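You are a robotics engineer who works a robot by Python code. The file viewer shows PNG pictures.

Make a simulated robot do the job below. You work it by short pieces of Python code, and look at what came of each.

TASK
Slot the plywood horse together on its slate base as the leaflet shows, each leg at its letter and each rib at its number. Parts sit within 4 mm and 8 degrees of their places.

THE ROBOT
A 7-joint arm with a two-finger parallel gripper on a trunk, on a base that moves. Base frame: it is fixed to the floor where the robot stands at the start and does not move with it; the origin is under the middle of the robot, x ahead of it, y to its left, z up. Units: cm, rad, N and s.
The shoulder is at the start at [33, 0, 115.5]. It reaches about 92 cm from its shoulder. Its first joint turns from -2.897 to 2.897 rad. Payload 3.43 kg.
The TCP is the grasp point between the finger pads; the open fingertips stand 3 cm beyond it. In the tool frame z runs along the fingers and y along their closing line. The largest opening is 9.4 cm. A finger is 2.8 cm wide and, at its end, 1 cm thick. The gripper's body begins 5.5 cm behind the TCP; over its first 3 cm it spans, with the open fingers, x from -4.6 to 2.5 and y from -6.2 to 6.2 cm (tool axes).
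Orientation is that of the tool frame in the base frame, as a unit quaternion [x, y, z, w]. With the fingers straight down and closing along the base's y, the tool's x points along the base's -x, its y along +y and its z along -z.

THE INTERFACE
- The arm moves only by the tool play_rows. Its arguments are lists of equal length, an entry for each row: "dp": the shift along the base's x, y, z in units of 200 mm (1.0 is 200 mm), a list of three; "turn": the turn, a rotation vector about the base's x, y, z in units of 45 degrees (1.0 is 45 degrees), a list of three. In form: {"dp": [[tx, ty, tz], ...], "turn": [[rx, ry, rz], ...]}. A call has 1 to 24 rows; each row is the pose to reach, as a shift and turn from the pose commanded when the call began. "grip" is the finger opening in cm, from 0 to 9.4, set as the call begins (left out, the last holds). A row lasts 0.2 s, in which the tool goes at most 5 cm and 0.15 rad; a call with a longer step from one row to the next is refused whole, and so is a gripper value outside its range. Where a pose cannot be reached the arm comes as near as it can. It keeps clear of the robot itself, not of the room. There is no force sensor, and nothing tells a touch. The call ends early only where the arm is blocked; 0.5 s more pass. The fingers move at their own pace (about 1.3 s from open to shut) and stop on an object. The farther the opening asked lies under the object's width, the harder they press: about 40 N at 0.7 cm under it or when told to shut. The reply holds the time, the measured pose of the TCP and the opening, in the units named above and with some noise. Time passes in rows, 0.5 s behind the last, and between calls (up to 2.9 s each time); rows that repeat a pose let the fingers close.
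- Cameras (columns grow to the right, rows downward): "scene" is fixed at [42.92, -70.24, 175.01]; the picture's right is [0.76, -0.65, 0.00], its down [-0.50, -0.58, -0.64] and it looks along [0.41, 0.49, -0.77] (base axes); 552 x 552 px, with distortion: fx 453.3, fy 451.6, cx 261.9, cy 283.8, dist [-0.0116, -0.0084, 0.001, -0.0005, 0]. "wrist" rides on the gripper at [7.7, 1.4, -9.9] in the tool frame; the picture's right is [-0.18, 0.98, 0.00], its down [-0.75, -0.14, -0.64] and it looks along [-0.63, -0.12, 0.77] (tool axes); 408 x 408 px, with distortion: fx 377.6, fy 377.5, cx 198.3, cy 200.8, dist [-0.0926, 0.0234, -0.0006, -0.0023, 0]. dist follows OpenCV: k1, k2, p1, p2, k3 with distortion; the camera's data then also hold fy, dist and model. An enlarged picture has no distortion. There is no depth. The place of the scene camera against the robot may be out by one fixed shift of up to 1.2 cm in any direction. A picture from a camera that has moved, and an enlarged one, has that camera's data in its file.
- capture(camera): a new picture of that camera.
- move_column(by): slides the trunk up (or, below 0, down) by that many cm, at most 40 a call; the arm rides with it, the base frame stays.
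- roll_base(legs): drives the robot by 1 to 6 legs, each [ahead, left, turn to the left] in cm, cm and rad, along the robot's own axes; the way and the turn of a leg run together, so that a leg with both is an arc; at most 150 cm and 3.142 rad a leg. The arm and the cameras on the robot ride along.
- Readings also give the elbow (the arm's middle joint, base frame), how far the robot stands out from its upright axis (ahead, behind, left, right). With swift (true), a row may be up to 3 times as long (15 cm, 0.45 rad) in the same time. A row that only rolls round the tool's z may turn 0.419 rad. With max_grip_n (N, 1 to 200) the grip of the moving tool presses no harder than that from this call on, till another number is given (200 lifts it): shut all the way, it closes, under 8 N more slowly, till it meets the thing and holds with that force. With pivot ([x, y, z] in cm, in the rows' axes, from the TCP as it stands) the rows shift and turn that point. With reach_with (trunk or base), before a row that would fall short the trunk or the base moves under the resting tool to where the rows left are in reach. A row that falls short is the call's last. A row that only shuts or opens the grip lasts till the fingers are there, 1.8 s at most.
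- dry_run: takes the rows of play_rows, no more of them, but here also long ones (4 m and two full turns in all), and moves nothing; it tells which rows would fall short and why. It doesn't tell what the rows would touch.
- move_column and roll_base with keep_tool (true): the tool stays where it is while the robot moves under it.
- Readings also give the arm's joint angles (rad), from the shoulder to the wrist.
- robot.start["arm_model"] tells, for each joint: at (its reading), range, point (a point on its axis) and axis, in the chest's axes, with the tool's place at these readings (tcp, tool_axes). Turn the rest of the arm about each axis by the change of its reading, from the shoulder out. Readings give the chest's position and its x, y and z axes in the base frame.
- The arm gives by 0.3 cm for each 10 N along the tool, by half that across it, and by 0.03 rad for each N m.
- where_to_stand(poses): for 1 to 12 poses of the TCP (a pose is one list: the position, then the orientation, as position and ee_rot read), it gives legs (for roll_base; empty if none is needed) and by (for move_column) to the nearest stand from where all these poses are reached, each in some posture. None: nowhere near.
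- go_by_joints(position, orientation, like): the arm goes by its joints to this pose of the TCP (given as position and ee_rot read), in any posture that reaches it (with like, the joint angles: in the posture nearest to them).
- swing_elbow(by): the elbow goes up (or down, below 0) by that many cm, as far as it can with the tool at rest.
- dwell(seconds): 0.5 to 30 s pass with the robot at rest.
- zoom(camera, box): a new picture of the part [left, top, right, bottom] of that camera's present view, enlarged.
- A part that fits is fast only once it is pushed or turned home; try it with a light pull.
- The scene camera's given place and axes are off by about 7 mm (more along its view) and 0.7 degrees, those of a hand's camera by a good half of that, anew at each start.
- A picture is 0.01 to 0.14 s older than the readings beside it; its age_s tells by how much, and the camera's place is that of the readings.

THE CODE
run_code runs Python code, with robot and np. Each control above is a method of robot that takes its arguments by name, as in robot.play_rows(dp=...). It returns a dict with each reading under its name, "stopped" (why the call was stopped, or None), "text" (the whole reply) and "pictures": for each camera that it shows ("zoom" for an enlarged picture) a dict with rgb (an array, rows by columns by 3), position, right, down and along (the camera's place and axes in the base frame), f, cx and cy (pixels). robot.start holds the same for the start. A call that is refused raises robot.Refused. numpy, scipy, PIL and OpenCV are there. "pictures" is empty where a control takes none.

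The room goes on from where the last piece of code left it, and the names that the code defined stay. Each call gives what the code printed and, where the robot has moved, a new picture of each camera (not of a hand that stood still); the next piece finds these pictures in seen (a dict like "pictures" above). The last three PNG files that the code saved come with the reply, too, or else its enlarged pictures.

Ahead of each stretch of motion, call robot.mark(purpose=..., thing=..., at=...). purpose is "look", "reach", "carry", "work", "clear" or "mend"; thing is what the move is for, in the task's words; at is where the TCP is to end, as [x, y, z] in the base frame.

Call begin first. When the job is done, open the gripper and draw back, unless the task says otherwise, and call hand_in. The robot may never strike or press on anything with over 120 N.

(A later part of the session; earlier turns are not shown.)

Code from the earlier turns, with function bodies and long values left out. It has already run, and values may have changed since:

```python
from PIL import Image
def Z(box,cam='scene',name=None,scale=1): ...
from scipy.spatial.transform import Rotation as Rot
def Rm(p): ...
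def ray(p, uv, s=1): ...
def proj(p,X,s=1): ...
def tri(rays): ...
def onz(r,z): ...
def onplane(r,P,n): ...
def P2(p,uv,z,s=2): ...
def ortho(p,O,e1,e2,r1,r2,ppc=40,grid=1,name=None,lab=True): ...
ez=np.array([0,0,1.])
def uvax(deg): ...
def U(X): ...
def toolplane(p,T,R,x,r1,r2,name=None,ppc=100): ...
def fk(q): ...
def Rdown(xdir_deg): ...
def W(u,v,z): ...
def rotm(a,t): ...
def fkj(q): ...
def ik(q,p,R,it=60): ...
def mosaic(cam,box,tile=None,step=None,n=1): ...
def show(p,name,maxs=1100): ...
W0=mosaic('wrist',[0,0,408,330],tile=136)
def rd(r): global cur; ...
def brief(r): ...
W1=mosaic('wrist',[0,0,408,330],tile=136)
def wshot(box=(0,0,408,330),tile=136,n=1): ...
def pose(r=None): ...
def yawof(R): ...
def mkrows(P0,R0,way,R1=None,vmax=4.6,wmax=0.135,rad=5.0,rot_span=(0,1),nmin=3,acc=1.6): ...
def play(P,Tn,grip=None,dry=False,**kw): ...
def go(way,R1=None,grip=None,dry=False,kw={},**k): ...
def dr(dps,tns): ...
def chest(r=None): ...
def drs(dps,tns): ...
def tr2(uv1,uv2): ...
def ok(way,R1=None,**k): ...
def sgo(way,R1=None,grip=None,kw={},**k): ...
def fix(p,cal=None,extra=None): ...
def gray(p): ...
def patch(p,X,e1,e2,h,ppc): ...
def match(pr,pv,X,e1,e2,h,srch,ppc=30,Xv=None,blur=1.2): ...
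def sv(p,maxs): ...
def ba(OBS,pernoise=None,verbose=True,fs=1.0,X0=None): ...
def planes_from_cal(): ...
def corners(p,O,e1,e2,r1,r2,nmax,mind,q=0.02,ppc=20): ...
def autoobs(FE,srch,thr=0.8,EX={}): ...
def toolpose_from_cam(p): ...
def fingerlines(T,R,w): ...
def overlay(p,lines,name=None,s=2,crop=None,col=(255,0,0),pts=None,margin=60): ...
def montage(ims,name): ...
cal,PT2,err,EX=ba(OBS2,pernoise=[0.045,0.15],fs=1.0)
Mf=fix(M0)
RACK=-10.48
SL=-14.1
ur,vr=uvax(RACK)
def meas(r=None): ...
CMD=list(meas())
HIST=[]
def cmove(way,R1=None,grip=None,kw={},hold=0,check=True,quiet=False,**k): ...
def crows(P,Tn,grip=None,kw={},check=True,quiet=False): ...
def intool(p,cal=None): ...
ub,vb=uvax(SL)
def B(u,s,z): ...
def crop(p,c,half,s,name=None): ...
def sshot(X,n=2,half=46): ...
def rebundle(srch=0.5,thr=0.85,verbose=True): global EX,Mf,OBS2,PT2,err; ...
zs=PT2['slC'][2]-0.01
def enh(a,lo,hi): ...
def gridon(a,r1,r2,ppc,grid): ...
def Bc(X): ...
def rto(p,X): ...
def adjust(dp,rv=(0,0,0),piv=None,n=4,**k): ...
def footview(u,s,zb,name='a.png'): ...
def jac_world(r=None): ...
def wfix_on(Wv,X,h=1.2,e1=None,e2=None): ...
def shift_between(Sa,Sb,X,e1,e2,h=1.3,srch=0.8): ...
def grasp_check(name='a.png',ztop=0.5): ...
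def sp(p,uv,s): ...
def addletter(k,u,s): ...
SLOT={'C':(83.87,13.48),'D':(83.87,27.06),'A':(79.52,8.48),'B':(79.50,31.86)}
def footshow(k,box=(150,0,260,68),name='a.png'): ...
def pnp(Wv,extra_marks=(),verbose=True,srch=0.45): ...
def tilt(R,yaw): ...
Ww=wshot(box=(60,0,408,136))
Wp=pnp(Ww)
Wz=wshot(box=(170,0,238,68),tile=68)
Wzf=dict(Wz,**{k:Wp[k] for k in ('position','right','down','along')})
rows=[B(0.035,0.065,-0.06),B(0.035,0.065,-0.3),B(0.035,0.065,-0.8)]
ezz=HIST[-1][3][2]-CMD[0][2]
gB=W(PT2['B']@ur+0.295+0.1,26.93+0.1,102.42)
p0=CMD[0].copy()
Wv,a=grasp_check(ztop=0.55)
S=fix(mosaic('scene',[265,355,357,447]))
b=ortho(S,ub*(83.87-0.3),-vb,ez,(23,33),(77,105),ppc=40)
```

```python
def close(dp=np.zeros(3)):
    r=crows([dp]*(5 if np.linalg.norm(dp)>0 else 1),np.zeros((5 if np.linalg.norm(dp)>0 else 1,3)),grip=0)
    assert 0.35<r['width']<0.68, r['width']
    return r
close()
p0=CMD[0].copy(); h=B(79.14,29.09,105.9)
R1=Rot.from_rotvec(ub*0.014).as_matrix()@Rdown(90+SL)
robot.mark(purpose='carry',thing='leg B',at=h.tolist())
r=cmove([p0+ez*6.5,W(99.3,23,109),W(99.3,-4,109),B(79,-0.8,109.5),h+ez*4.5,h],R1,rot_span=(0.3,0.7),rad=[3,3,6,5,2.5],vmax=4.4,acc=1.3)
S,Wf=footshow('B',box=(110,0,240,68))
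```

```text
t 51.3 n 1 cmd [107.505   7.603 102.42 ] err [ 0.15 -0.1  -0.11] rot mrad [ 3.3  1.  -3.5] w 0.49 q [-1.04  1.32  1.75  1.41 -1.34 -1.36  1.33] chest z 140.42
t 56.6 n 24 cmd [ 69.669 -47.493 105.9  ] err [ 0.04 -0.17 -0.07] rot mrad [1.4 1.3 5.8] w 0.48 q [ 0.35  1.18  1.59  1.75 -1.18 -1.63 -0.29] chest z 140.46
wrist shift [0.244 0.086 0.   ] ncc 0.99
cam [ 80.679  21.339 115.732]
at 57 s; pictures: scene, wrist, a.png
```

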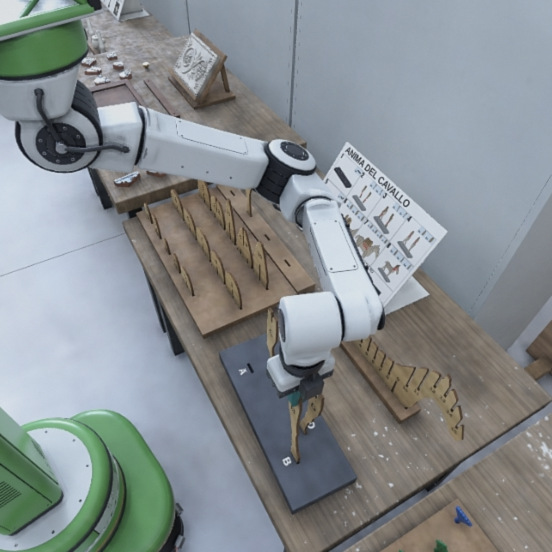

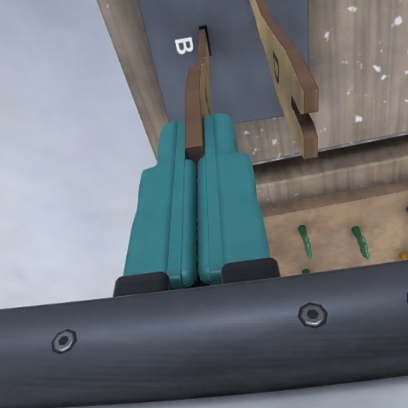

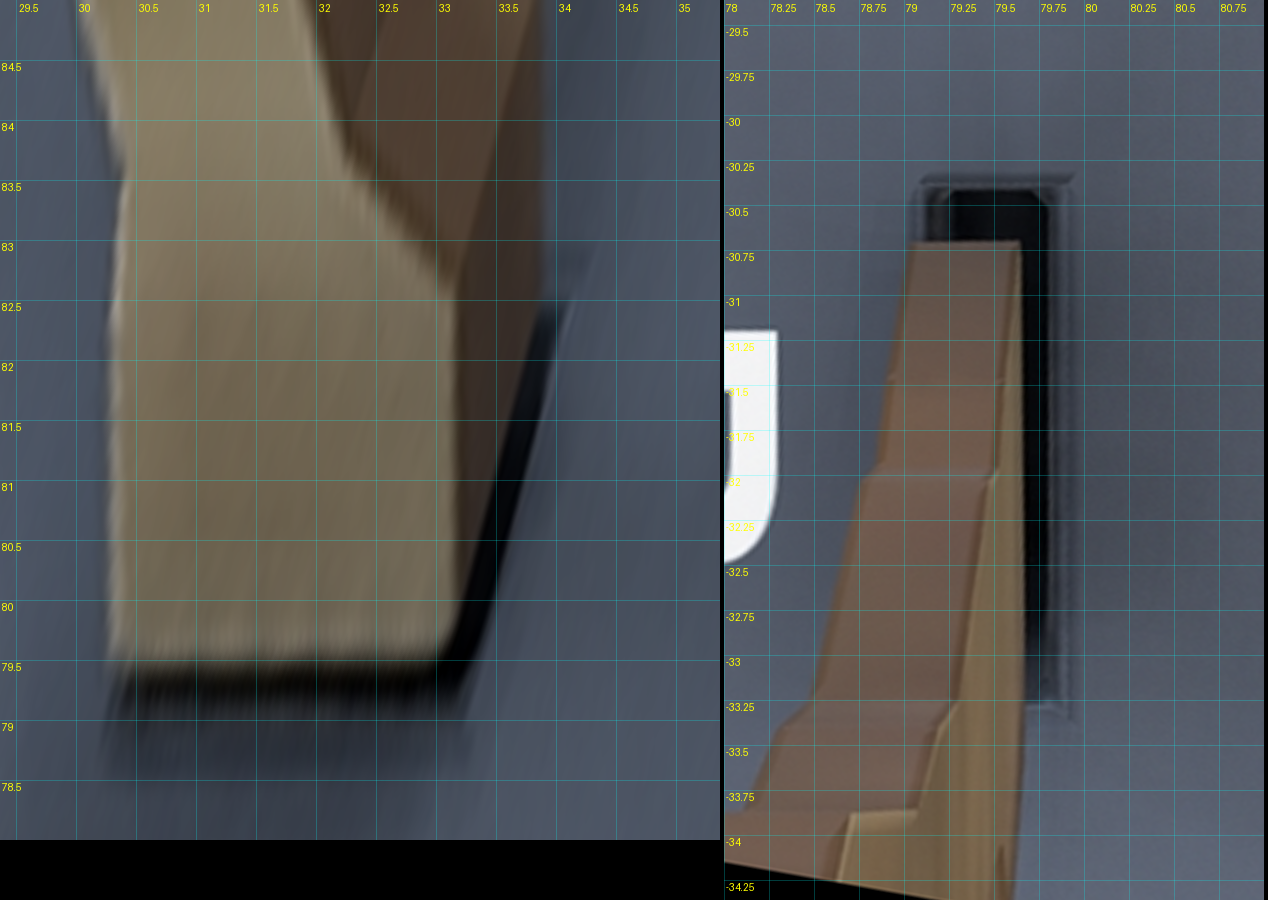

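```python
def zerr(): return HIST[-1][3][2]-CMD[0][2]
robot.mark(purpose='carry',thing='leg B',at=(CMD[0]-ez*3.3).tolist())
z0=zerr()
rows=[B(0.13,0,-0.3),B(0.13,0,-0.55),B(0.13,0,-0.9),B(0.13,0,-1.45)]
r=crows(rows,np.zeros((4,3)))
if zerr()<z0+0.2:
    r=adjust(-ez*1.9,ub*0.004,n=3)
S=fix(mosaic('scene',[250,375,342,467]))
ortho(S,ub*(79.5-0.3),-vb,ez,(25,35),(77,105),ppc=40,name='a.png');
```

```text
t 58.1 n 4 cmd [ 69.795 -47.525 104.45 ] err [-0.07 -0.06 -0.17] rot mrad [-0.1  0.  -1. ] w 0.48 q [ 0.35  1.16  1.61  1.73 -1.16 -1.61 -0.27] chest z 140.46
t 58.9 n 3 cmd [ 69.795 -47.525 102.55 ] err [-0.12 -0.17  0.04] rot mrad [ 0.4  0.6 -1.4] w 0.49 q [ 0.35  1.13  1.63  1.71 -1.13 -1.59 -0.26] chest z 140.47
at 59 s; pictures: scene, wrist, a.png
```

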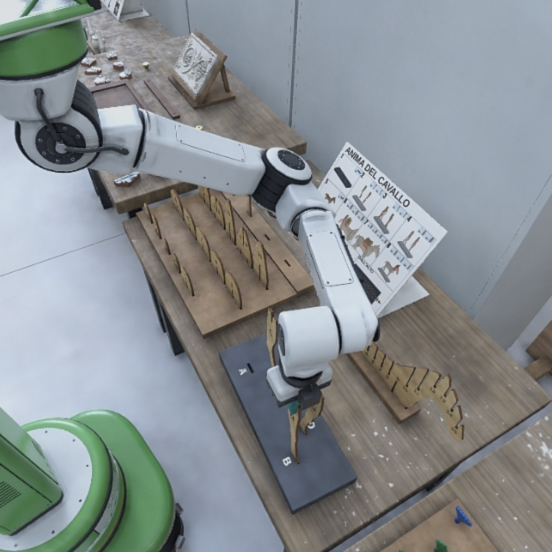

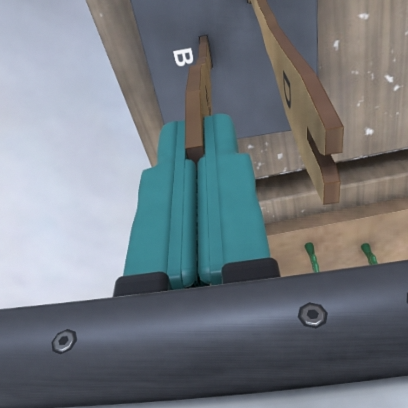

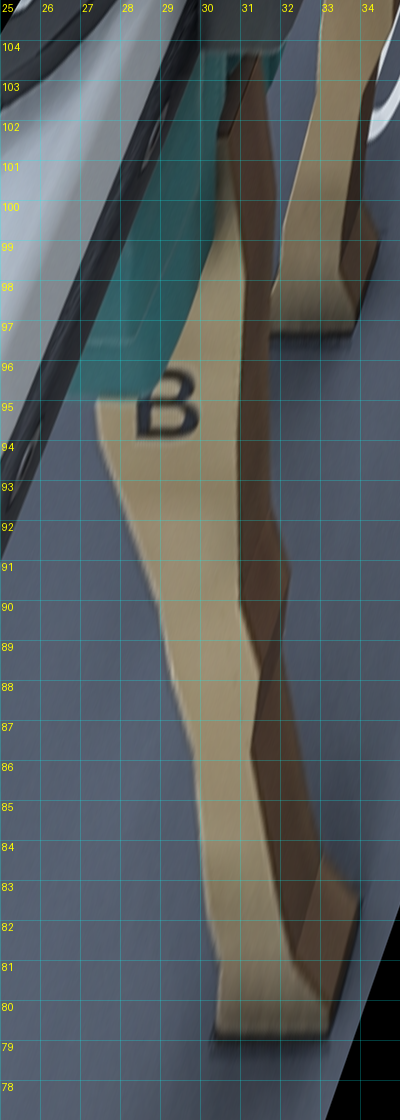

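```python
robot.mark(purpose='clear',thing='leg B',at=(CMD[0]+ez*5).tolist())
r=crows(np.zeros((1,3)),np.zeros((1,3)),grip=3.0)
gA=W(PT2['A']@ur+0.295+0.07,33.12+0.1+0.6,102.42)
p0=CMD[0].copy()
robot.mark(purpose='reach',thing='leg A',at=gA.tolist())
r=cmove([p0+ez*8,gA+ez*7,gA],Rdown(90+RACK),rad=[4,4],rot_span=(0.1,0.8))
Wv,a=grasp_check(ztop=0.55)
S=fix(mosaic('scene',[250,375,342,467]))
b=ortho(S,ub*(79.5-0.3),-vb,ez,(25,35),(77,105),ppc=40)
montage([a,b],'a.png')
```

```text
t 59.9 n 1 cmd [ 69.795 -47.525 102.55 ] err [-0.14 -0.11 -0.12] rot mrad [ 0.9  1.  -0.9] w 3.0 q [ 0.35  1.13  1.63  1.71 -1.13 -1.59 -0.26] chest z 140.45
t 64.9 n 22 cmd [108.694  14.288 102.42 ] err [ 0.04 -0.2  -0.22] rot mrad [ 8.  -0.1  1.9] w 3.0 q [-1.08  1.33  1.75  1.27 -1.38 -1.34  1.51] chest z 140.5
at 65 s; pictures: scene, wrist, a.png
```

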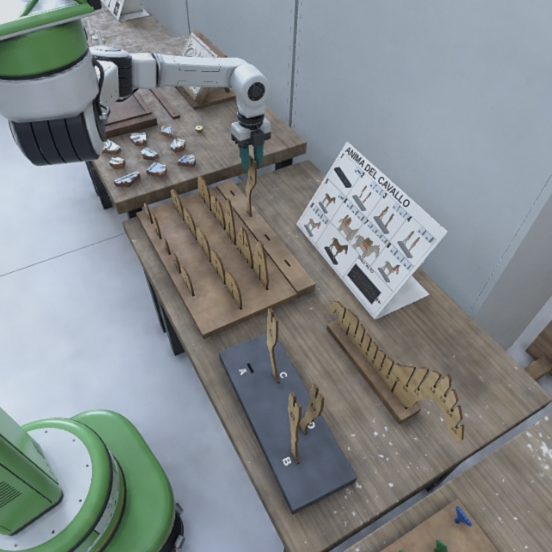

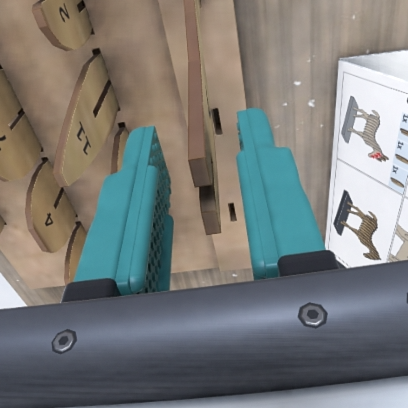

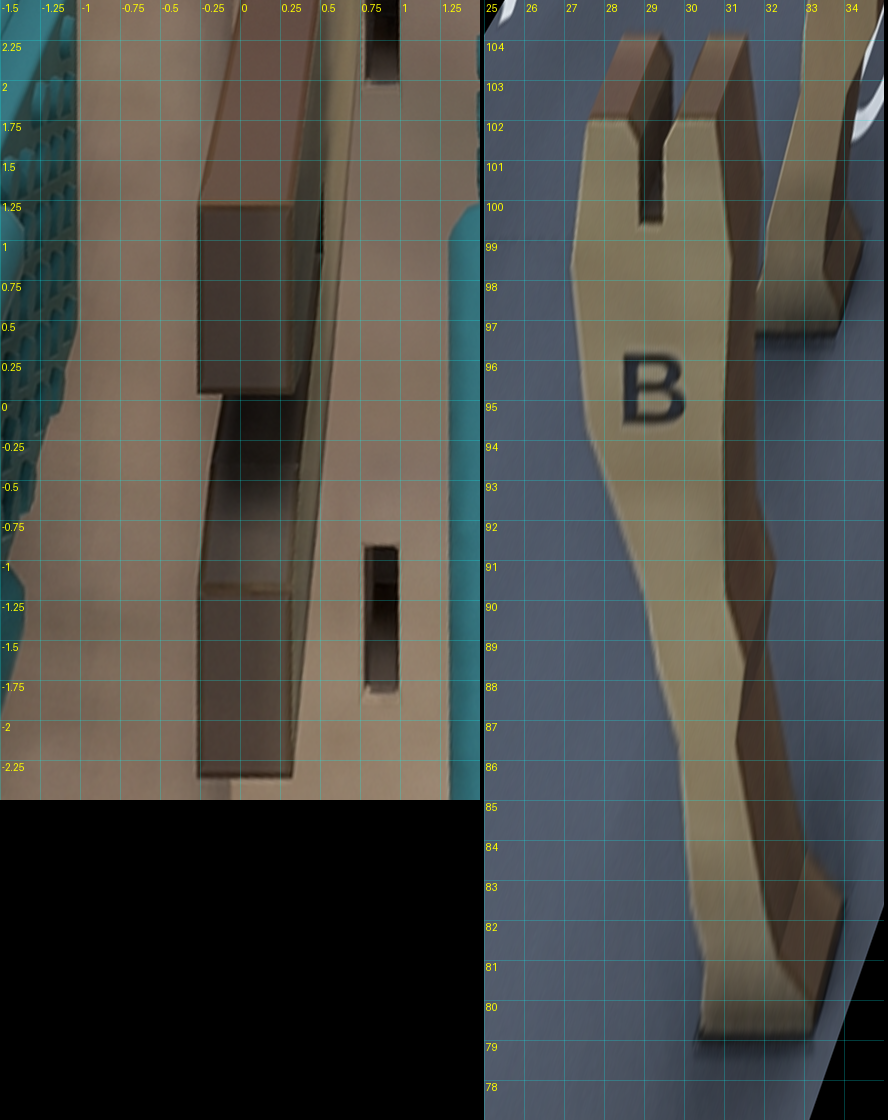

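```python
close()
p0=CMD[0].copy(); h=B(79.42,10.29,105.9)
R1=Rot.from_rotvec(ub*-0.014).as_matrix()@Rdown(90+SL)
robot.mark(purpose='carry',thing='leg A',at=h.tolist())
r=cmove([p0+ez*6.5,W(99.3,29,109),W(99.3,-5.8,109),B(79.4,1.2,109.5),h+ez*4.5,h],R1,rot_span=(0.3,0.7),rad=[3,3,6,4,2.5],vmax=4.4,acc=1.3)
def footshow2(k):
    u,s=SLOT[k]; S=fix(sshot(B(u,s,82),n=3)); Ww=wshot(box=(60,0,408,136)); Wp=pnp(Ww)
    Wz=wshot(box=(170,0,238,68),tile=68); Wzf=dict(Wz,**{k:Wp[k] for k in ('position','right','down','along')})
    if 'tool' in Wp: print('tool',Bc(Wp['tool'][0]),tilt(Wp['tool'][1],90+SL),'cam',Bc(Wp['position']))
    b=ortho(Wzf,ez*zs,ub,vb,(u-1,u+1),(-s-4.5,-s-1),ppc=240,grid=0.25)
    a=ortho(S,ub*(u-0.3),-vb,ez,(s-2.5,s+3.5),(78,85),ppc=120,grid=0.5)
    montage([a,b],'a.png'); return S,Wzf
S,Wzf=footshow2('A')
```

```text
t 65.8 n 1 cmd [108.694  14.288 102.42 ] err [ 0.02 -0.22 -0.15] rot mrad [7.6 0.1 2.5] w 0.52 q [-1.08  1.33  1.74  1.27 -1.38 -1.34  1.51] chest z 140.5
t 70.4 n 21 cmd [ 74.52  -29.328 105.9  ] err [ 0.13 -0.16 -0.07] rot mrad [2.  1.9 4.1] w 0.51 q [-0.25  1.16  1.79  2.24 -1.12 -1.65 -0.21] chest z 140.28
pnp: no marks
at 70 s; pictures: scene, wrist, a.png
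```

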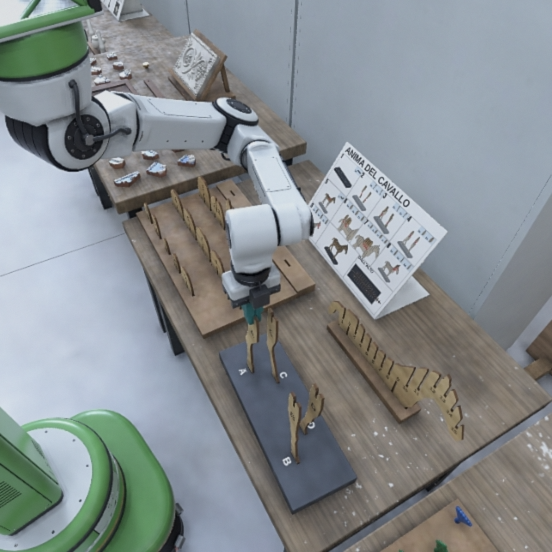

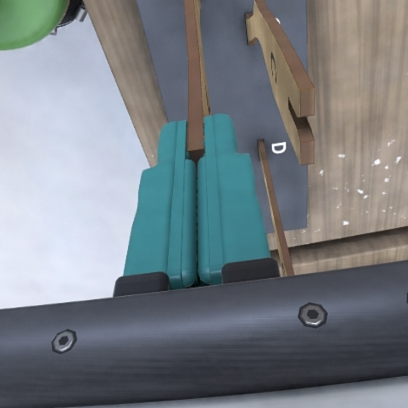

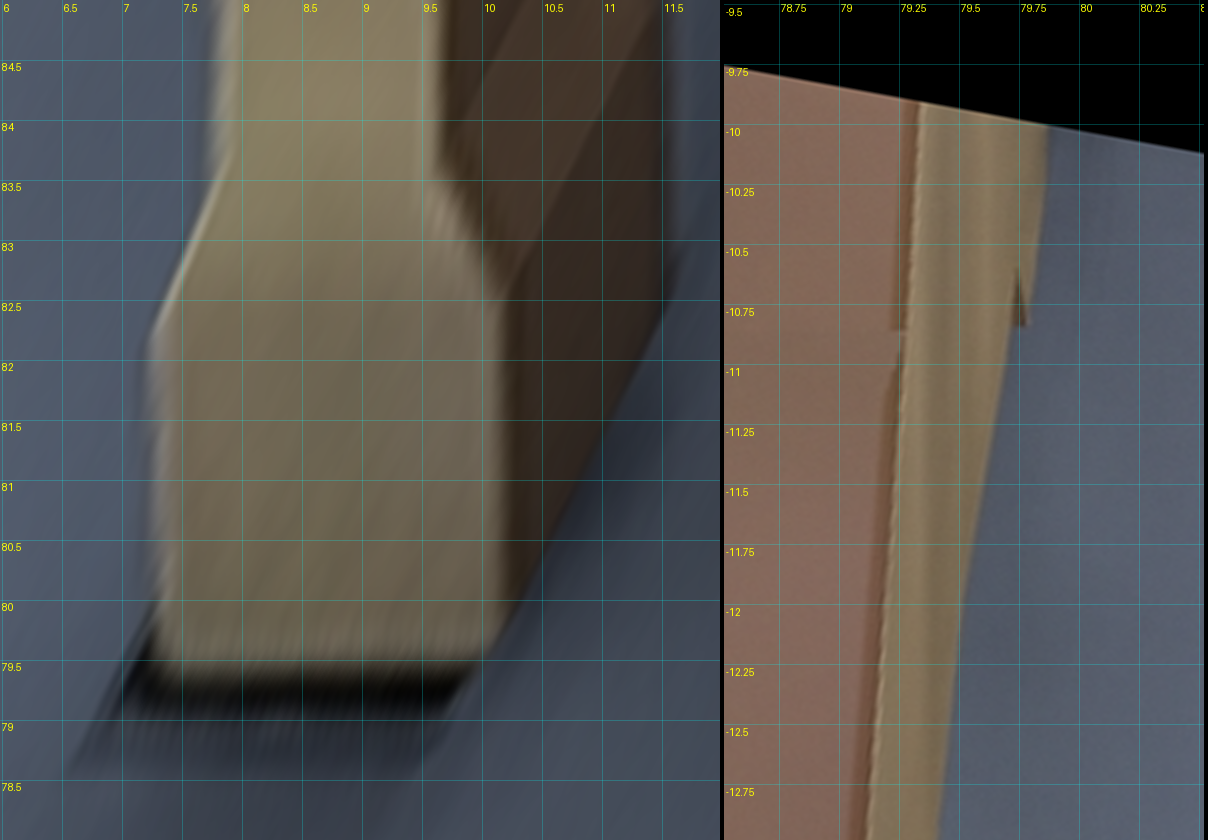

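```python
Wraw=fix(Wz) if False else None
old=dict(Wzf)
Ww=wshot(box=(136,0,408,260)); Wp=pnp(Ww,extra_marks=[(B(85.85,27.05,zs+0.01),vr,ur,1.1)])
print('tool',Bc(Wp['tool'][0]),tilt(Wp['tool'][1],90+SL),'cam',Bc(Wp['position']))
uv=proj(old,B(79.785,10.84,zs))[0]; new=dict(old,**{k:Wp[k] for k in ('position','right','down','along')})
r1=ray(new,uv)
for z in (82.9,83.0,83.1): print(z,Bc(onz(r1,z)))
X,e=tri([r1,rto(S,B(79.22,11.6,85.5))]); 
for uf in (79.05,79.1,79.15): print(uf,[Bc(onplane(rto(S,B(79.22,s_,z_)),ub*uf,ub)) for s_,z_ in [(10.15,82.45),(10.15,79.8),(7.3,79.8)]])
J=jac_world(); Js=J.copy(); Js[:3]/=30; Ji=np.linalg.pinv(Js)
for n,d in [('down',-ez),('+u',ub),('+s',-vb)]: print(n,Ji@np.r_[d/30,0,0,0]*1000)
```

```text
pnp n=15 inl=13 med=0.62 [-0.048  0.027  0.079 -0.281 -0.018 -0.12 ]
tool [ 79.557  10.463 105.872] [-0.014  0.003  0.004] cam [ 80.851   2.279 115.581]
82.9 [79.793 10.155 82.9  ]
83.0 [79.796 10.131 83.   ]
83.1 [79.8   10.107 83.1  ]
79.05 [array([79.05 , 10.561, 83.249]), array([79.05 , 10.561, 80.621]), array([79.05 ,  7.735, 80.621])]
79.1 [array([79.1  , 10.44 , 83.014]), array([79.1 , 10.44, 80.38]), array([79.1  ,  7.607, 80.38 ])]
79.15 [array([79.15 , 10.319, 82.779]), array([79.15 , 10.319, 80.138]), array([79.15 ,  7.479, 80.138])]
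down [ -5.894 -10.207  23.526 -11.928  22.646  15.233   9.334]
+u [ -7.961   8.228  -7.243 -22.885  -9.1    10.17   30.493]
+s [ 33.9    -7.078 -13.65  -19.183  -0.831  -5.805 -11.354]
at 70 s; pictures: 424_zoom.png, 425_zoom.png, 426_zoom.png
```

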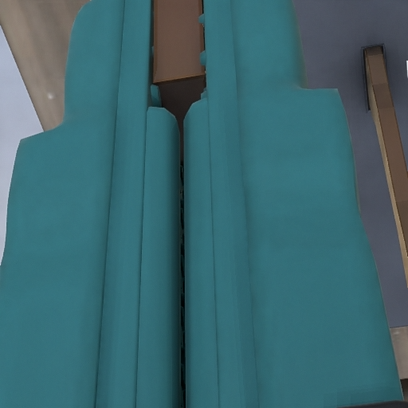

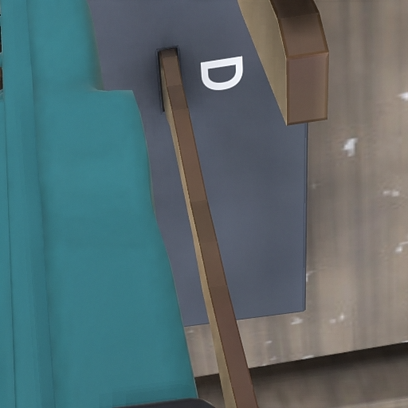

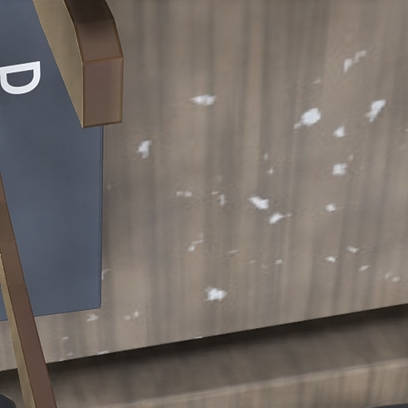

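```python
robot.mark(purpose='carry',thing='leg A',at=(CMD[0]+B(0.04,-0.35,-0.15)).tolist())
rows=[B(0,-0.42,0.25),B(0,-0.42,0.25),B(0.02,-0.38,0.05),B(0.04,-0.35,-0.15)]
r=crows(rows,np.zeros((4,3)))
def footshow2(k):
    u,s=SLOT[k]; S=fix(sshot(B(u,s,88),n=3)); Ww=wshot(box=(136,0,408,260)); Wp=pnp(Ww)
    Wz=wshot(box=(170,0,238,68),tile=68); Wzf=dict(Wz,**{k:Wp[k] for k in ('position','right','down','along')})
    if 'tool' in Wp: print('tool',Bc(Wp['tool'][0]),tilt(Wp['tool'][1],90+SL),'cam',Bc(Wp['position']))
    b=ortho(Wzf,ez*zs,ub,vb,(u-1,u+1),(-s-4.5,-s-1),ppc=240,grid=0.25)
    a=ortho(S,ub*(u-0.3),-vb,ez,(s-2.5,s+3.5),(78,85),ppc=120,grid=0.5)
    c=ortho(S,ub*(u-0.3),-vb,ez,(s-3,s+6),(78,106),ppc=34)
    montage([a,b,c],'a.png'); return S,Wzf
S,Wzf=footshow2('A')
```

```text
t 71.5 n 4 cmd [ 74.644 -28.998 105.75 ] err [-0.14 -0.11 -0.11] rot mrad [2.1 2.4 4.3] w 0.51 q [-0.26  1.16  1.8   2.25 -1.11 -1.65 -0.2 ] chest z 140.28
pnp n=14 inl=12 med=0.45 [ 0.08  -0.012 -0.064 -0.123  0.206  0.014]
tool [ 79.442  10.068 105.684] [-0.013  0.002  0.005] cam [ 80.71    1.892 115.404]
at 72 s; pictures: scene, wrist, a.png
```

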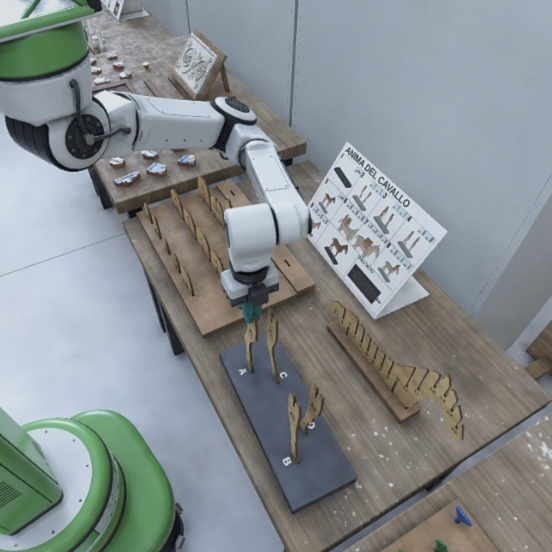

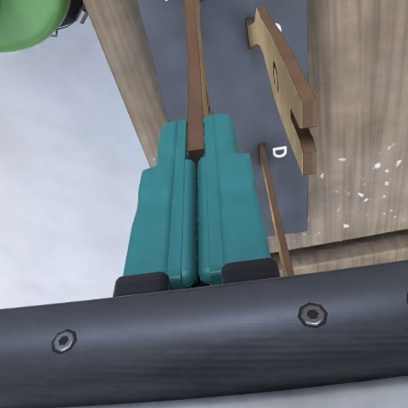

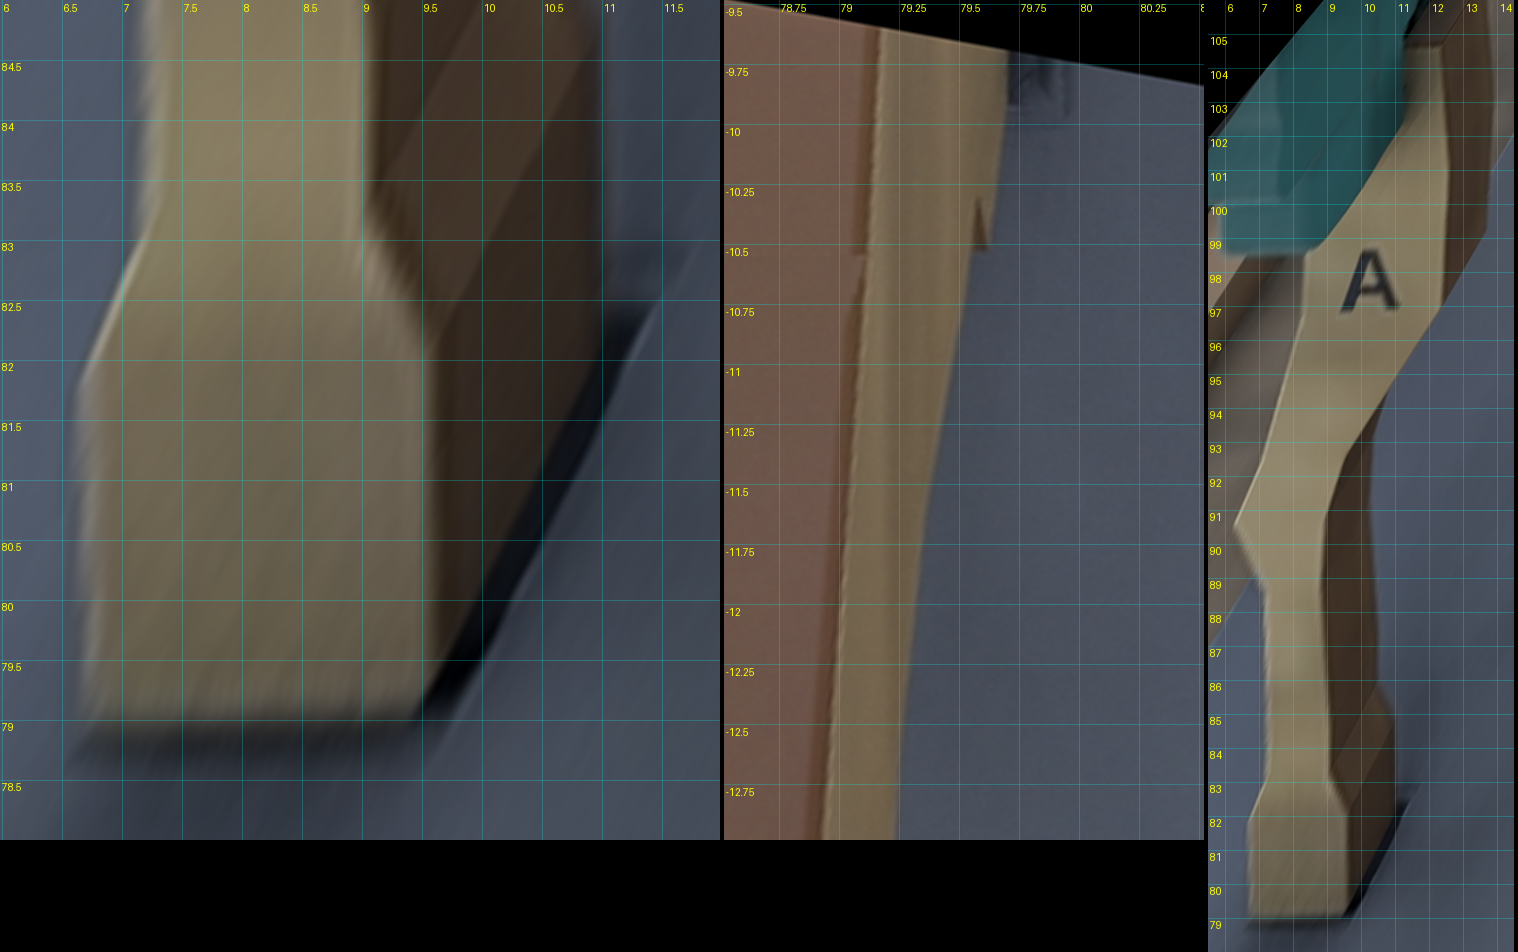

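```python
robot.mark(purpose='carry',thing='leg A',at=(CMD[0]-ez*2.9).tolist())
z0=zerr()
rows=[B(0.11,0.07,-0.08),B(0.11,0.07,-0.14),B(0.11,0.07,-0.4),B(0.11,0.07,-0.95)]
r=crows(rows,np.zeros((4,3)))
if zerr()<z0+0.2:
    r=adjust(-ez*1.95+B(0,0.05,0),ub*0.012,piv=B(79.52,8.48,78),n=4)
S=fix(sshot(B(79.5,9,90)))
ortho(S,ub*(79.52-0.3),-vb,ez,(5,15),(77,105),ppc=40,name='a.png');
```

```text
t 72.7 n 4 cmd [ 74.734 -29.093 104.8  ] err [-0.05 -0.03 -0.04] rot mrad [2.8 2.6 2.5] w 0.51 q [-0.27  1.15  1.82  2.23 -1.1  -1.63 -0.19] chest z 140.28
t 73.9 n 4 cmd [ 74.644 -29.453 102.83 ] err [-0.03 -0.09  0.13] rot mrad [4.1 0.5 1.2] w 0.51 q [-0.25  1.13  1.85  2.2  -1.06 -1.62 -0.18] chest z 140.29
at 74 s; pictures: scene, wrist, a.png
```

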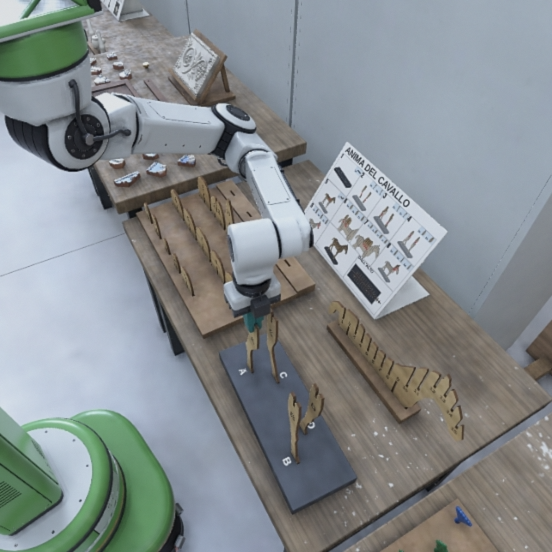

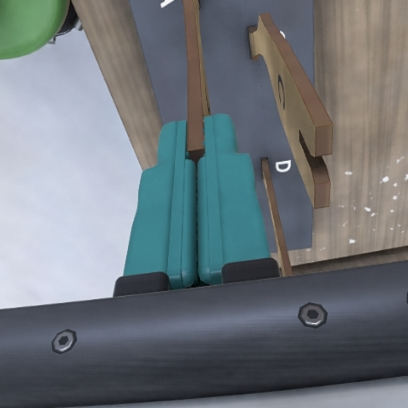

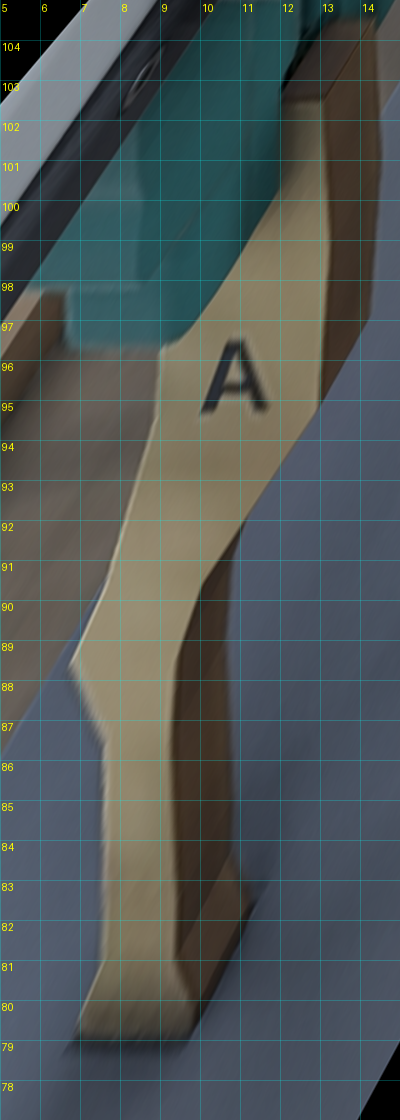

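```python
for k in ['13','12','6','5','7','4','8','2a','2b','11','9a','9b','10']: print(k,np.round(U(PT2[k]),3),end='; ')
U1=np.mean([PT2[k]@ur for k in ['13','12']]); U2=np.mean([PT2[k]@ur for k in ['6','5','7','4']]); U3=np.mean([PT2[k]@ur for k in ['8','2a','2b','11','9a','9b','10']])
print(U1,U2,U3)
ortho(Mf,ur*U3,-vr,ez,(-55,-4),(77,95),ppc=32,name='a.png')
ortho(Mf,ur*U2,-vr,ez,(-55,-2),(77,89),ppc=31,name='b.png')
a=ortho(Mf,ur*U1,-vr,ez,(-54,-12),(77,87),ppc=38); b=ortho(fix(W0,extra=EX[0]),ur*U1,-vr,ez,(-54,-12),(77,87),ppc=38); c=ortho(fix(W1,extra=EX[1]),ur*U1,-vr,ez,(-54,-12),(77,87),ppc=38)
Image.fromarray(np.vstack([a,b,c])).save('c.png')
```

```text
13 [75.4   49.994]; 12 [75.417 42.108]; 6 [84.897 48.424]; 5 [84.903 38.265]; 7 [84.913 28.316]; 4 [84.911 18.252]; 8 [94.389 48.489]; 2a [94.405 40.54 ]; 2b [94.405 37.097]; 11 [94.411 29.611]; 9a [94.412 22.184]; 9b [94.423 18.752]; 10 [94.434 10.771]; 75.40831550008322 84.90613395949816 94.41132967861472
at 74 s; pictures: a.png, b.png, c.png
```

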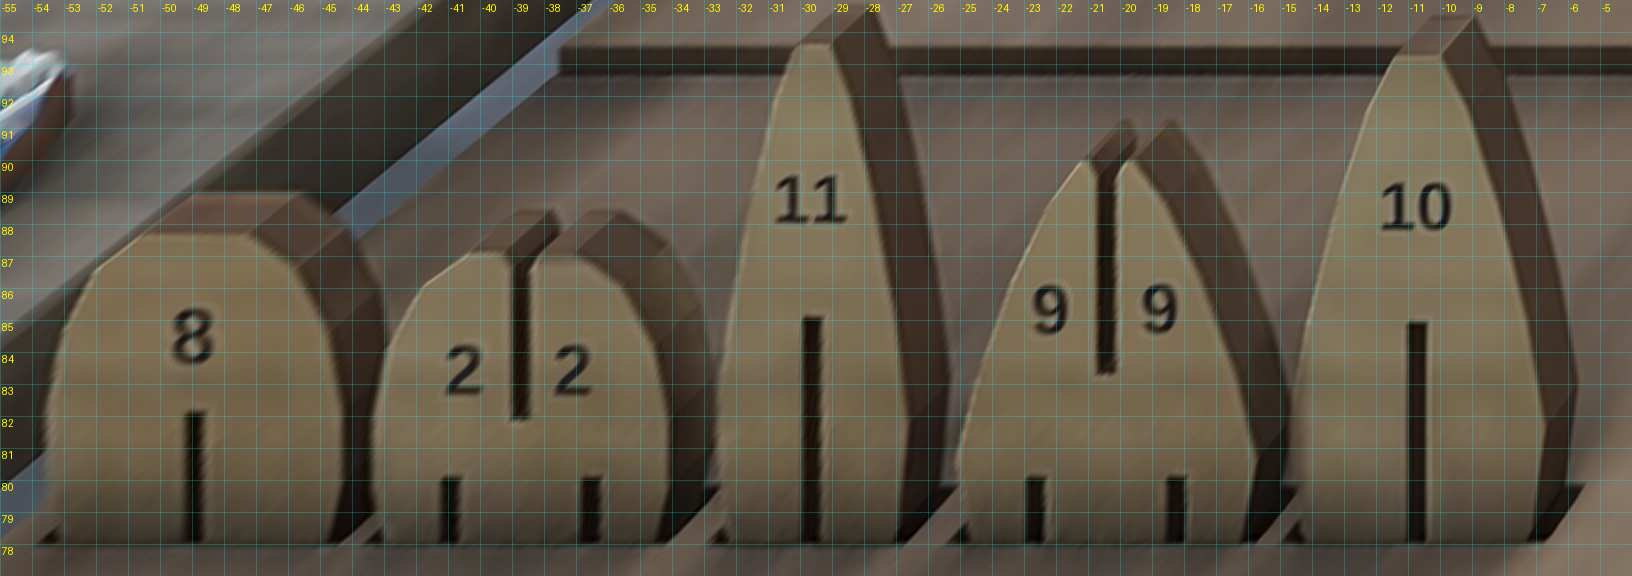

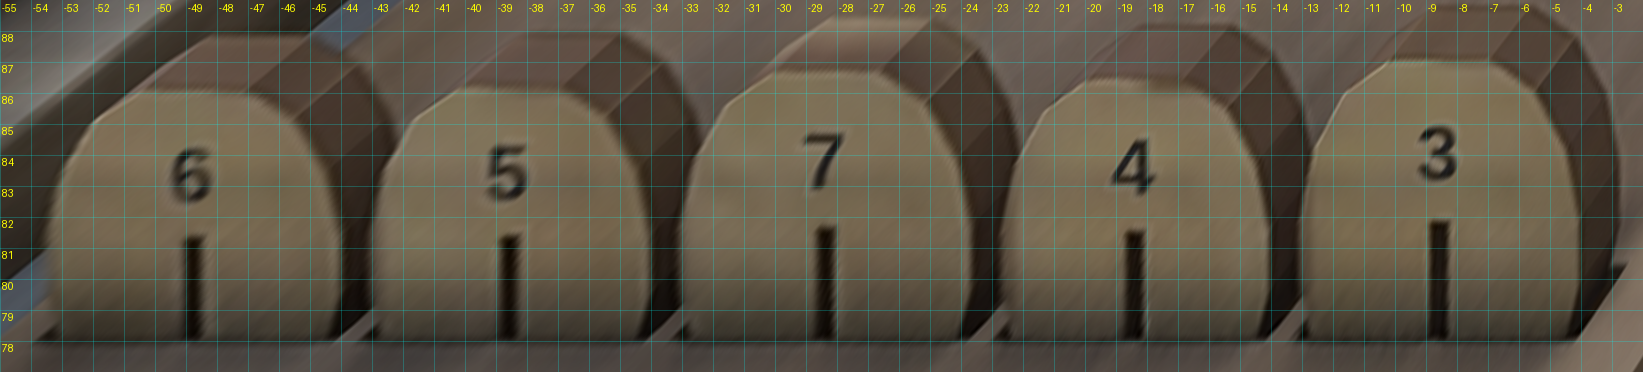

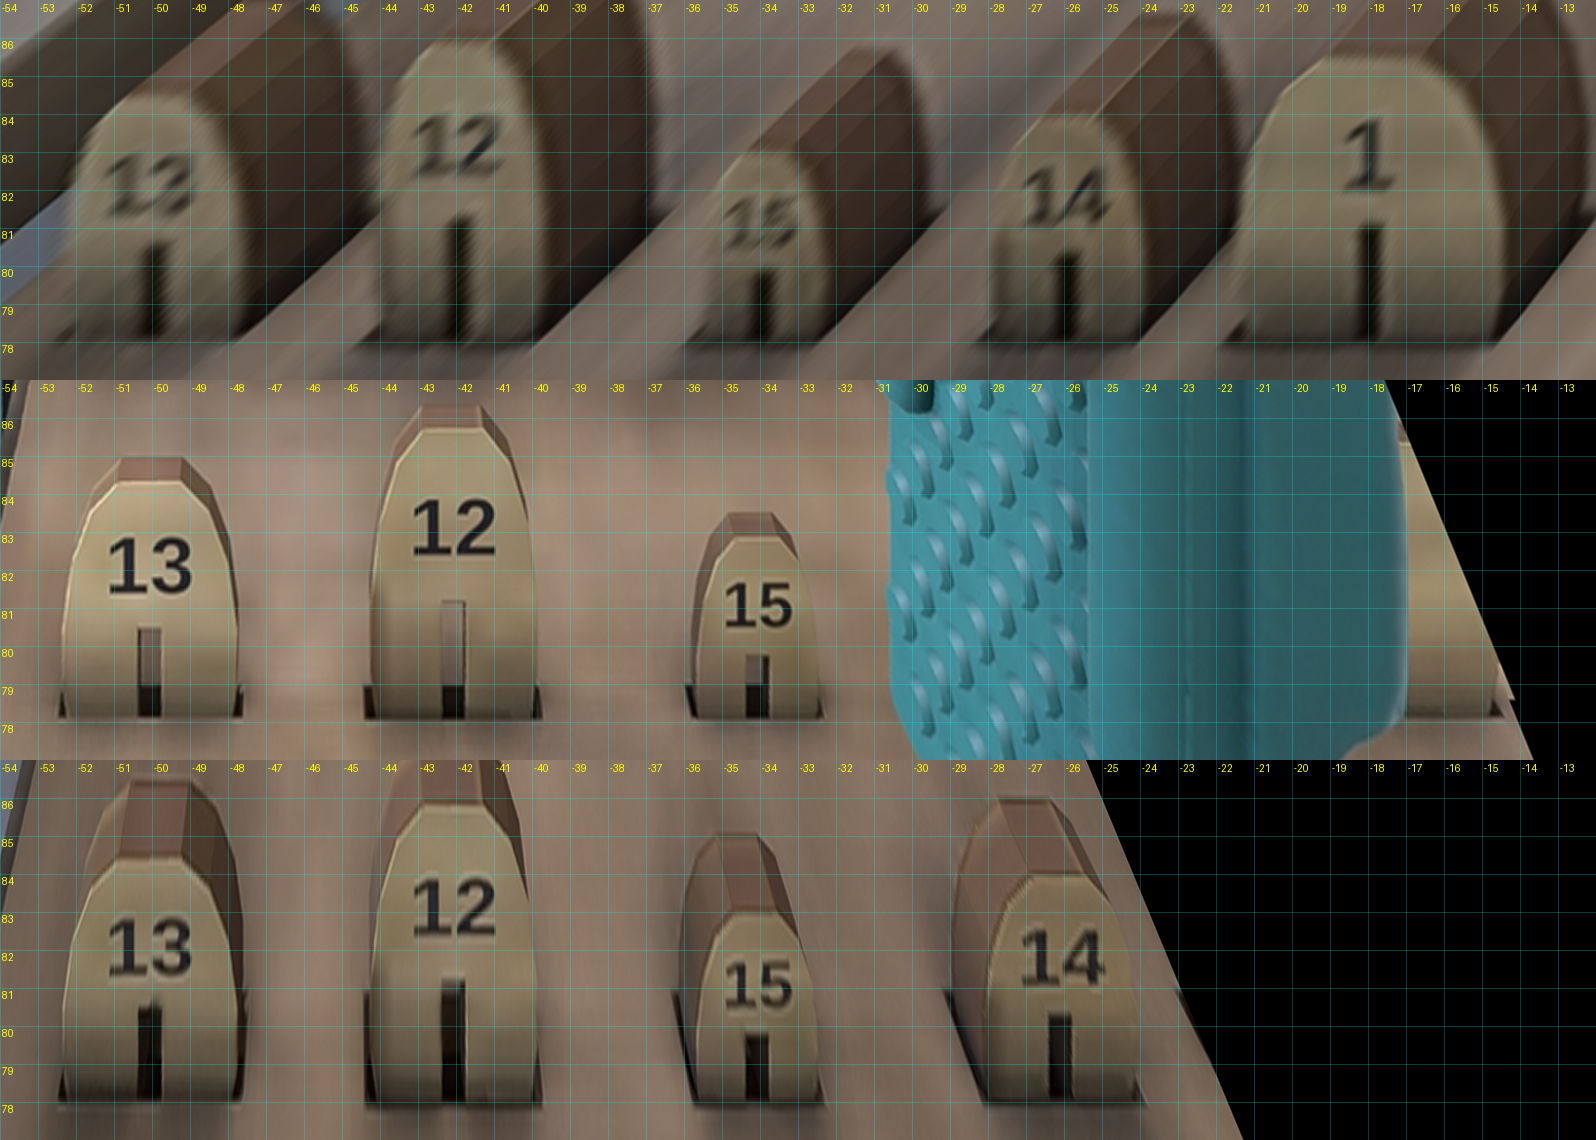

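```python
RIB={13:(75.73,50.07,80.47,84.36,2.3),12:(75.73,42.08,81.18,85.76,2.2),15:(75.73,34.1,79.75,82.92,1.6),14:(75.73,26.1,80.28,83.95,2.0),1:(75.73,18.1,81.1,85.45,3.5),
 6:(85.23,48.83,81.35,86.05,4.7),5:(85.23,38.63,81.4,86.15,4.5),7:(85.23,28.47,81.62,86.67,4.7),4:(85.23,18.48,81.55,86.42,4.3),3:(85.23,8.68,81.83,87.05,4.5),
 8:(94.73,48.95,82.1,87.7,4.7),2:(94.73,38.8,80.1,87.13,4.6),11:(94.73,29.65,85.1,93.62,3.0),9:(94.73,20.5,80.1,90.0,4.7),10:(94.73,10.78,84.9,93.28,4.0)}
robot.mark(purpose='clear',thing='leg A',at=(CMD[0]+ez*5).tolist())
r=crows(np.zeros((1,3)),np.zeros((1,3)),grip=3.0)
u,v,zsl,ztop,hw=RIB[2]
g=W(u+0.04,v+0.13,ztop+0.5+0.2); p0=CMD[0].copy()
robot.mark(purpose='reach',thing='rib 2',at=g.tolist())
r=cmove([p0+ez*7,W(90,20,107),g+ez*14,g],Rdown(90+RACK),rad=[3.5,8,6],rot_span=(0.1,0.8))
Wv,a=grasp_check(ztop=0.5)
S=fix(mosaic('scene',[225,295,335,420]))
b=ortho(S,ub*(79.52-0.3),-vb,ez,(6,16),(93,105),ppc=55,grid=0.5); c=ortho(S,ub*(83.87-0.3),-vb,ez,(6,16),(93,105),ppc=55,grid=0.5)
montage([a,b,c],'a.png')
```

```text
t 74.9 n 1 cmd [ 74.644 -29.453 102.83 ] err [-0.02 -0.21 -0.14] rot mrad [ 4.8 -0.9  1. ] w 2.98 q [-0.25  1.13  1.85  2.19 -1.06 -1.62 -0.18] chest z 140.28
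t 79.3 n 20 cmd [100.27   21.043  87.83 ] err [-0.02 -0.13 -0.08] rot mrad [ 5.4  3.8 -3.1] w 2.98 q [-1.25  1.17  1.96  1.17 -1.31 -1.08  1.7 ] chest z 140.33
at 79 s; pictures: scene, wrist, a.png
```

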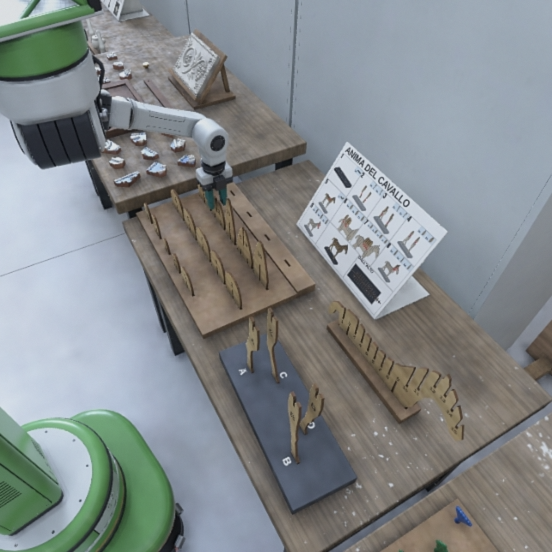

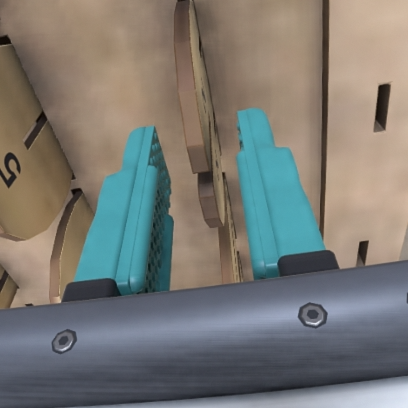

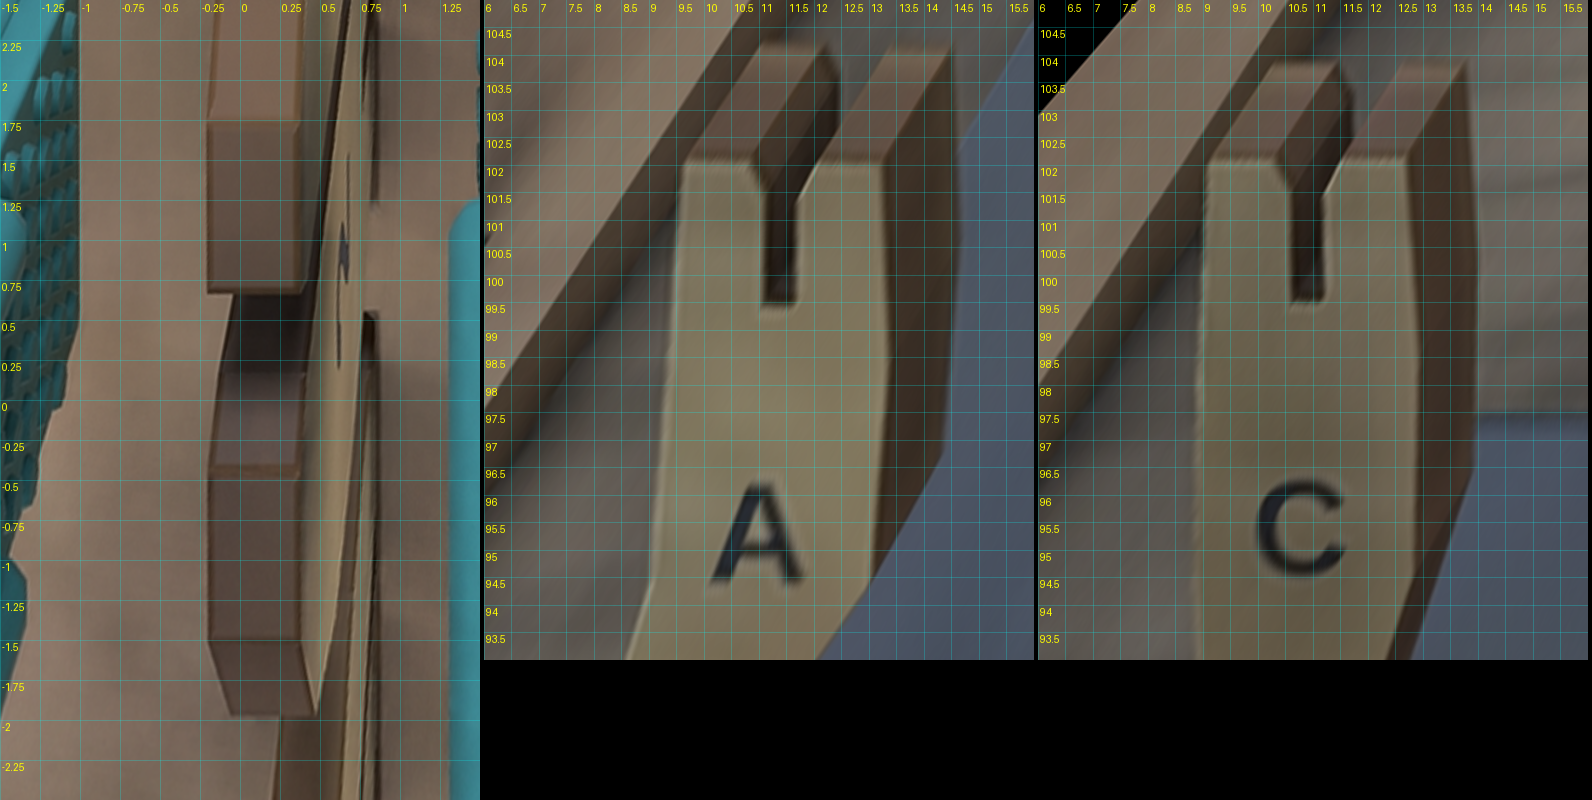

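```python
close()
p0=CMD[0].copy(); h=B(81.69+0.05-0.08,11.15-0.15,114.1)
R1=Rot.from_rotvec(vb*0.004).as_matrix()@Rdown(180+SL+3.5)
robot.mark(purpose='carry',thing='rib 2',at=h.tolist())
r=cmove([p0+ez*21,W(88,8,116),h+ez*3.5,h],R1,rot_span=(0.25,0.9),rad=[10,8,2.5],vmax=4.4,acc=1.3)
def ribshow(s0,zc,u0=81.69,name='a.png',hz=8):
    S=fix(sshot(B(u0,s0,zc),n=2)); Ww=wshot(box=(100,0,408,260)); Wp=pnp(Ww)
    if 'tool' in Wp: print('tool',Bc(Wp['tool'][0]),tilt(Wp['tool'][1],180+SL),'cam',Bc(Wp['position']))
    return S,Wp
S,Wp=ribshow(11.15,104)
a=ortho(S,-vb*(11.15+0.3),ub,ez,(76,88),(98,114),ppc=55,grid=0.5)
show(Wp,'b.png'); montage([a,crop(S,proj(S,B(81.69,11.15,104))[0],(150,200),2)['rgb']],'a.png')
```

```text
t 80.2 n 1 cmd [100.27   21.043  87.83 ] err [ 0.02 -0.13 -0.11] rot mrad [ 4.5  2.5 -3.1] w 0.52 q [-1.25  1.17  1.96  1.16 -1.31 -1.08  1.7 ] chest z 140.33
t 85.1 n 22 cmd [ 76.52  -30.562 114.1  ] err [-0.09 -0.03 -0.25] rot mrad [-2.6  1.9 -3.4] w 0.51 q [-0.18  1.33  1.61  2.24 -1.36 -1.68 -1.86] chest z 140.33
pnp n=10 inl=10 med=0.50 [ 0.01   0.204  0.074 -0.253 -0.021 -0.047]
tool [ 81.715  10.987 113.959] [-0.004  0.005  0.058] cam [ 73.659  10.121 123.822]
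at 85 s; pictures: scene, wrist, b.png, a.png
```

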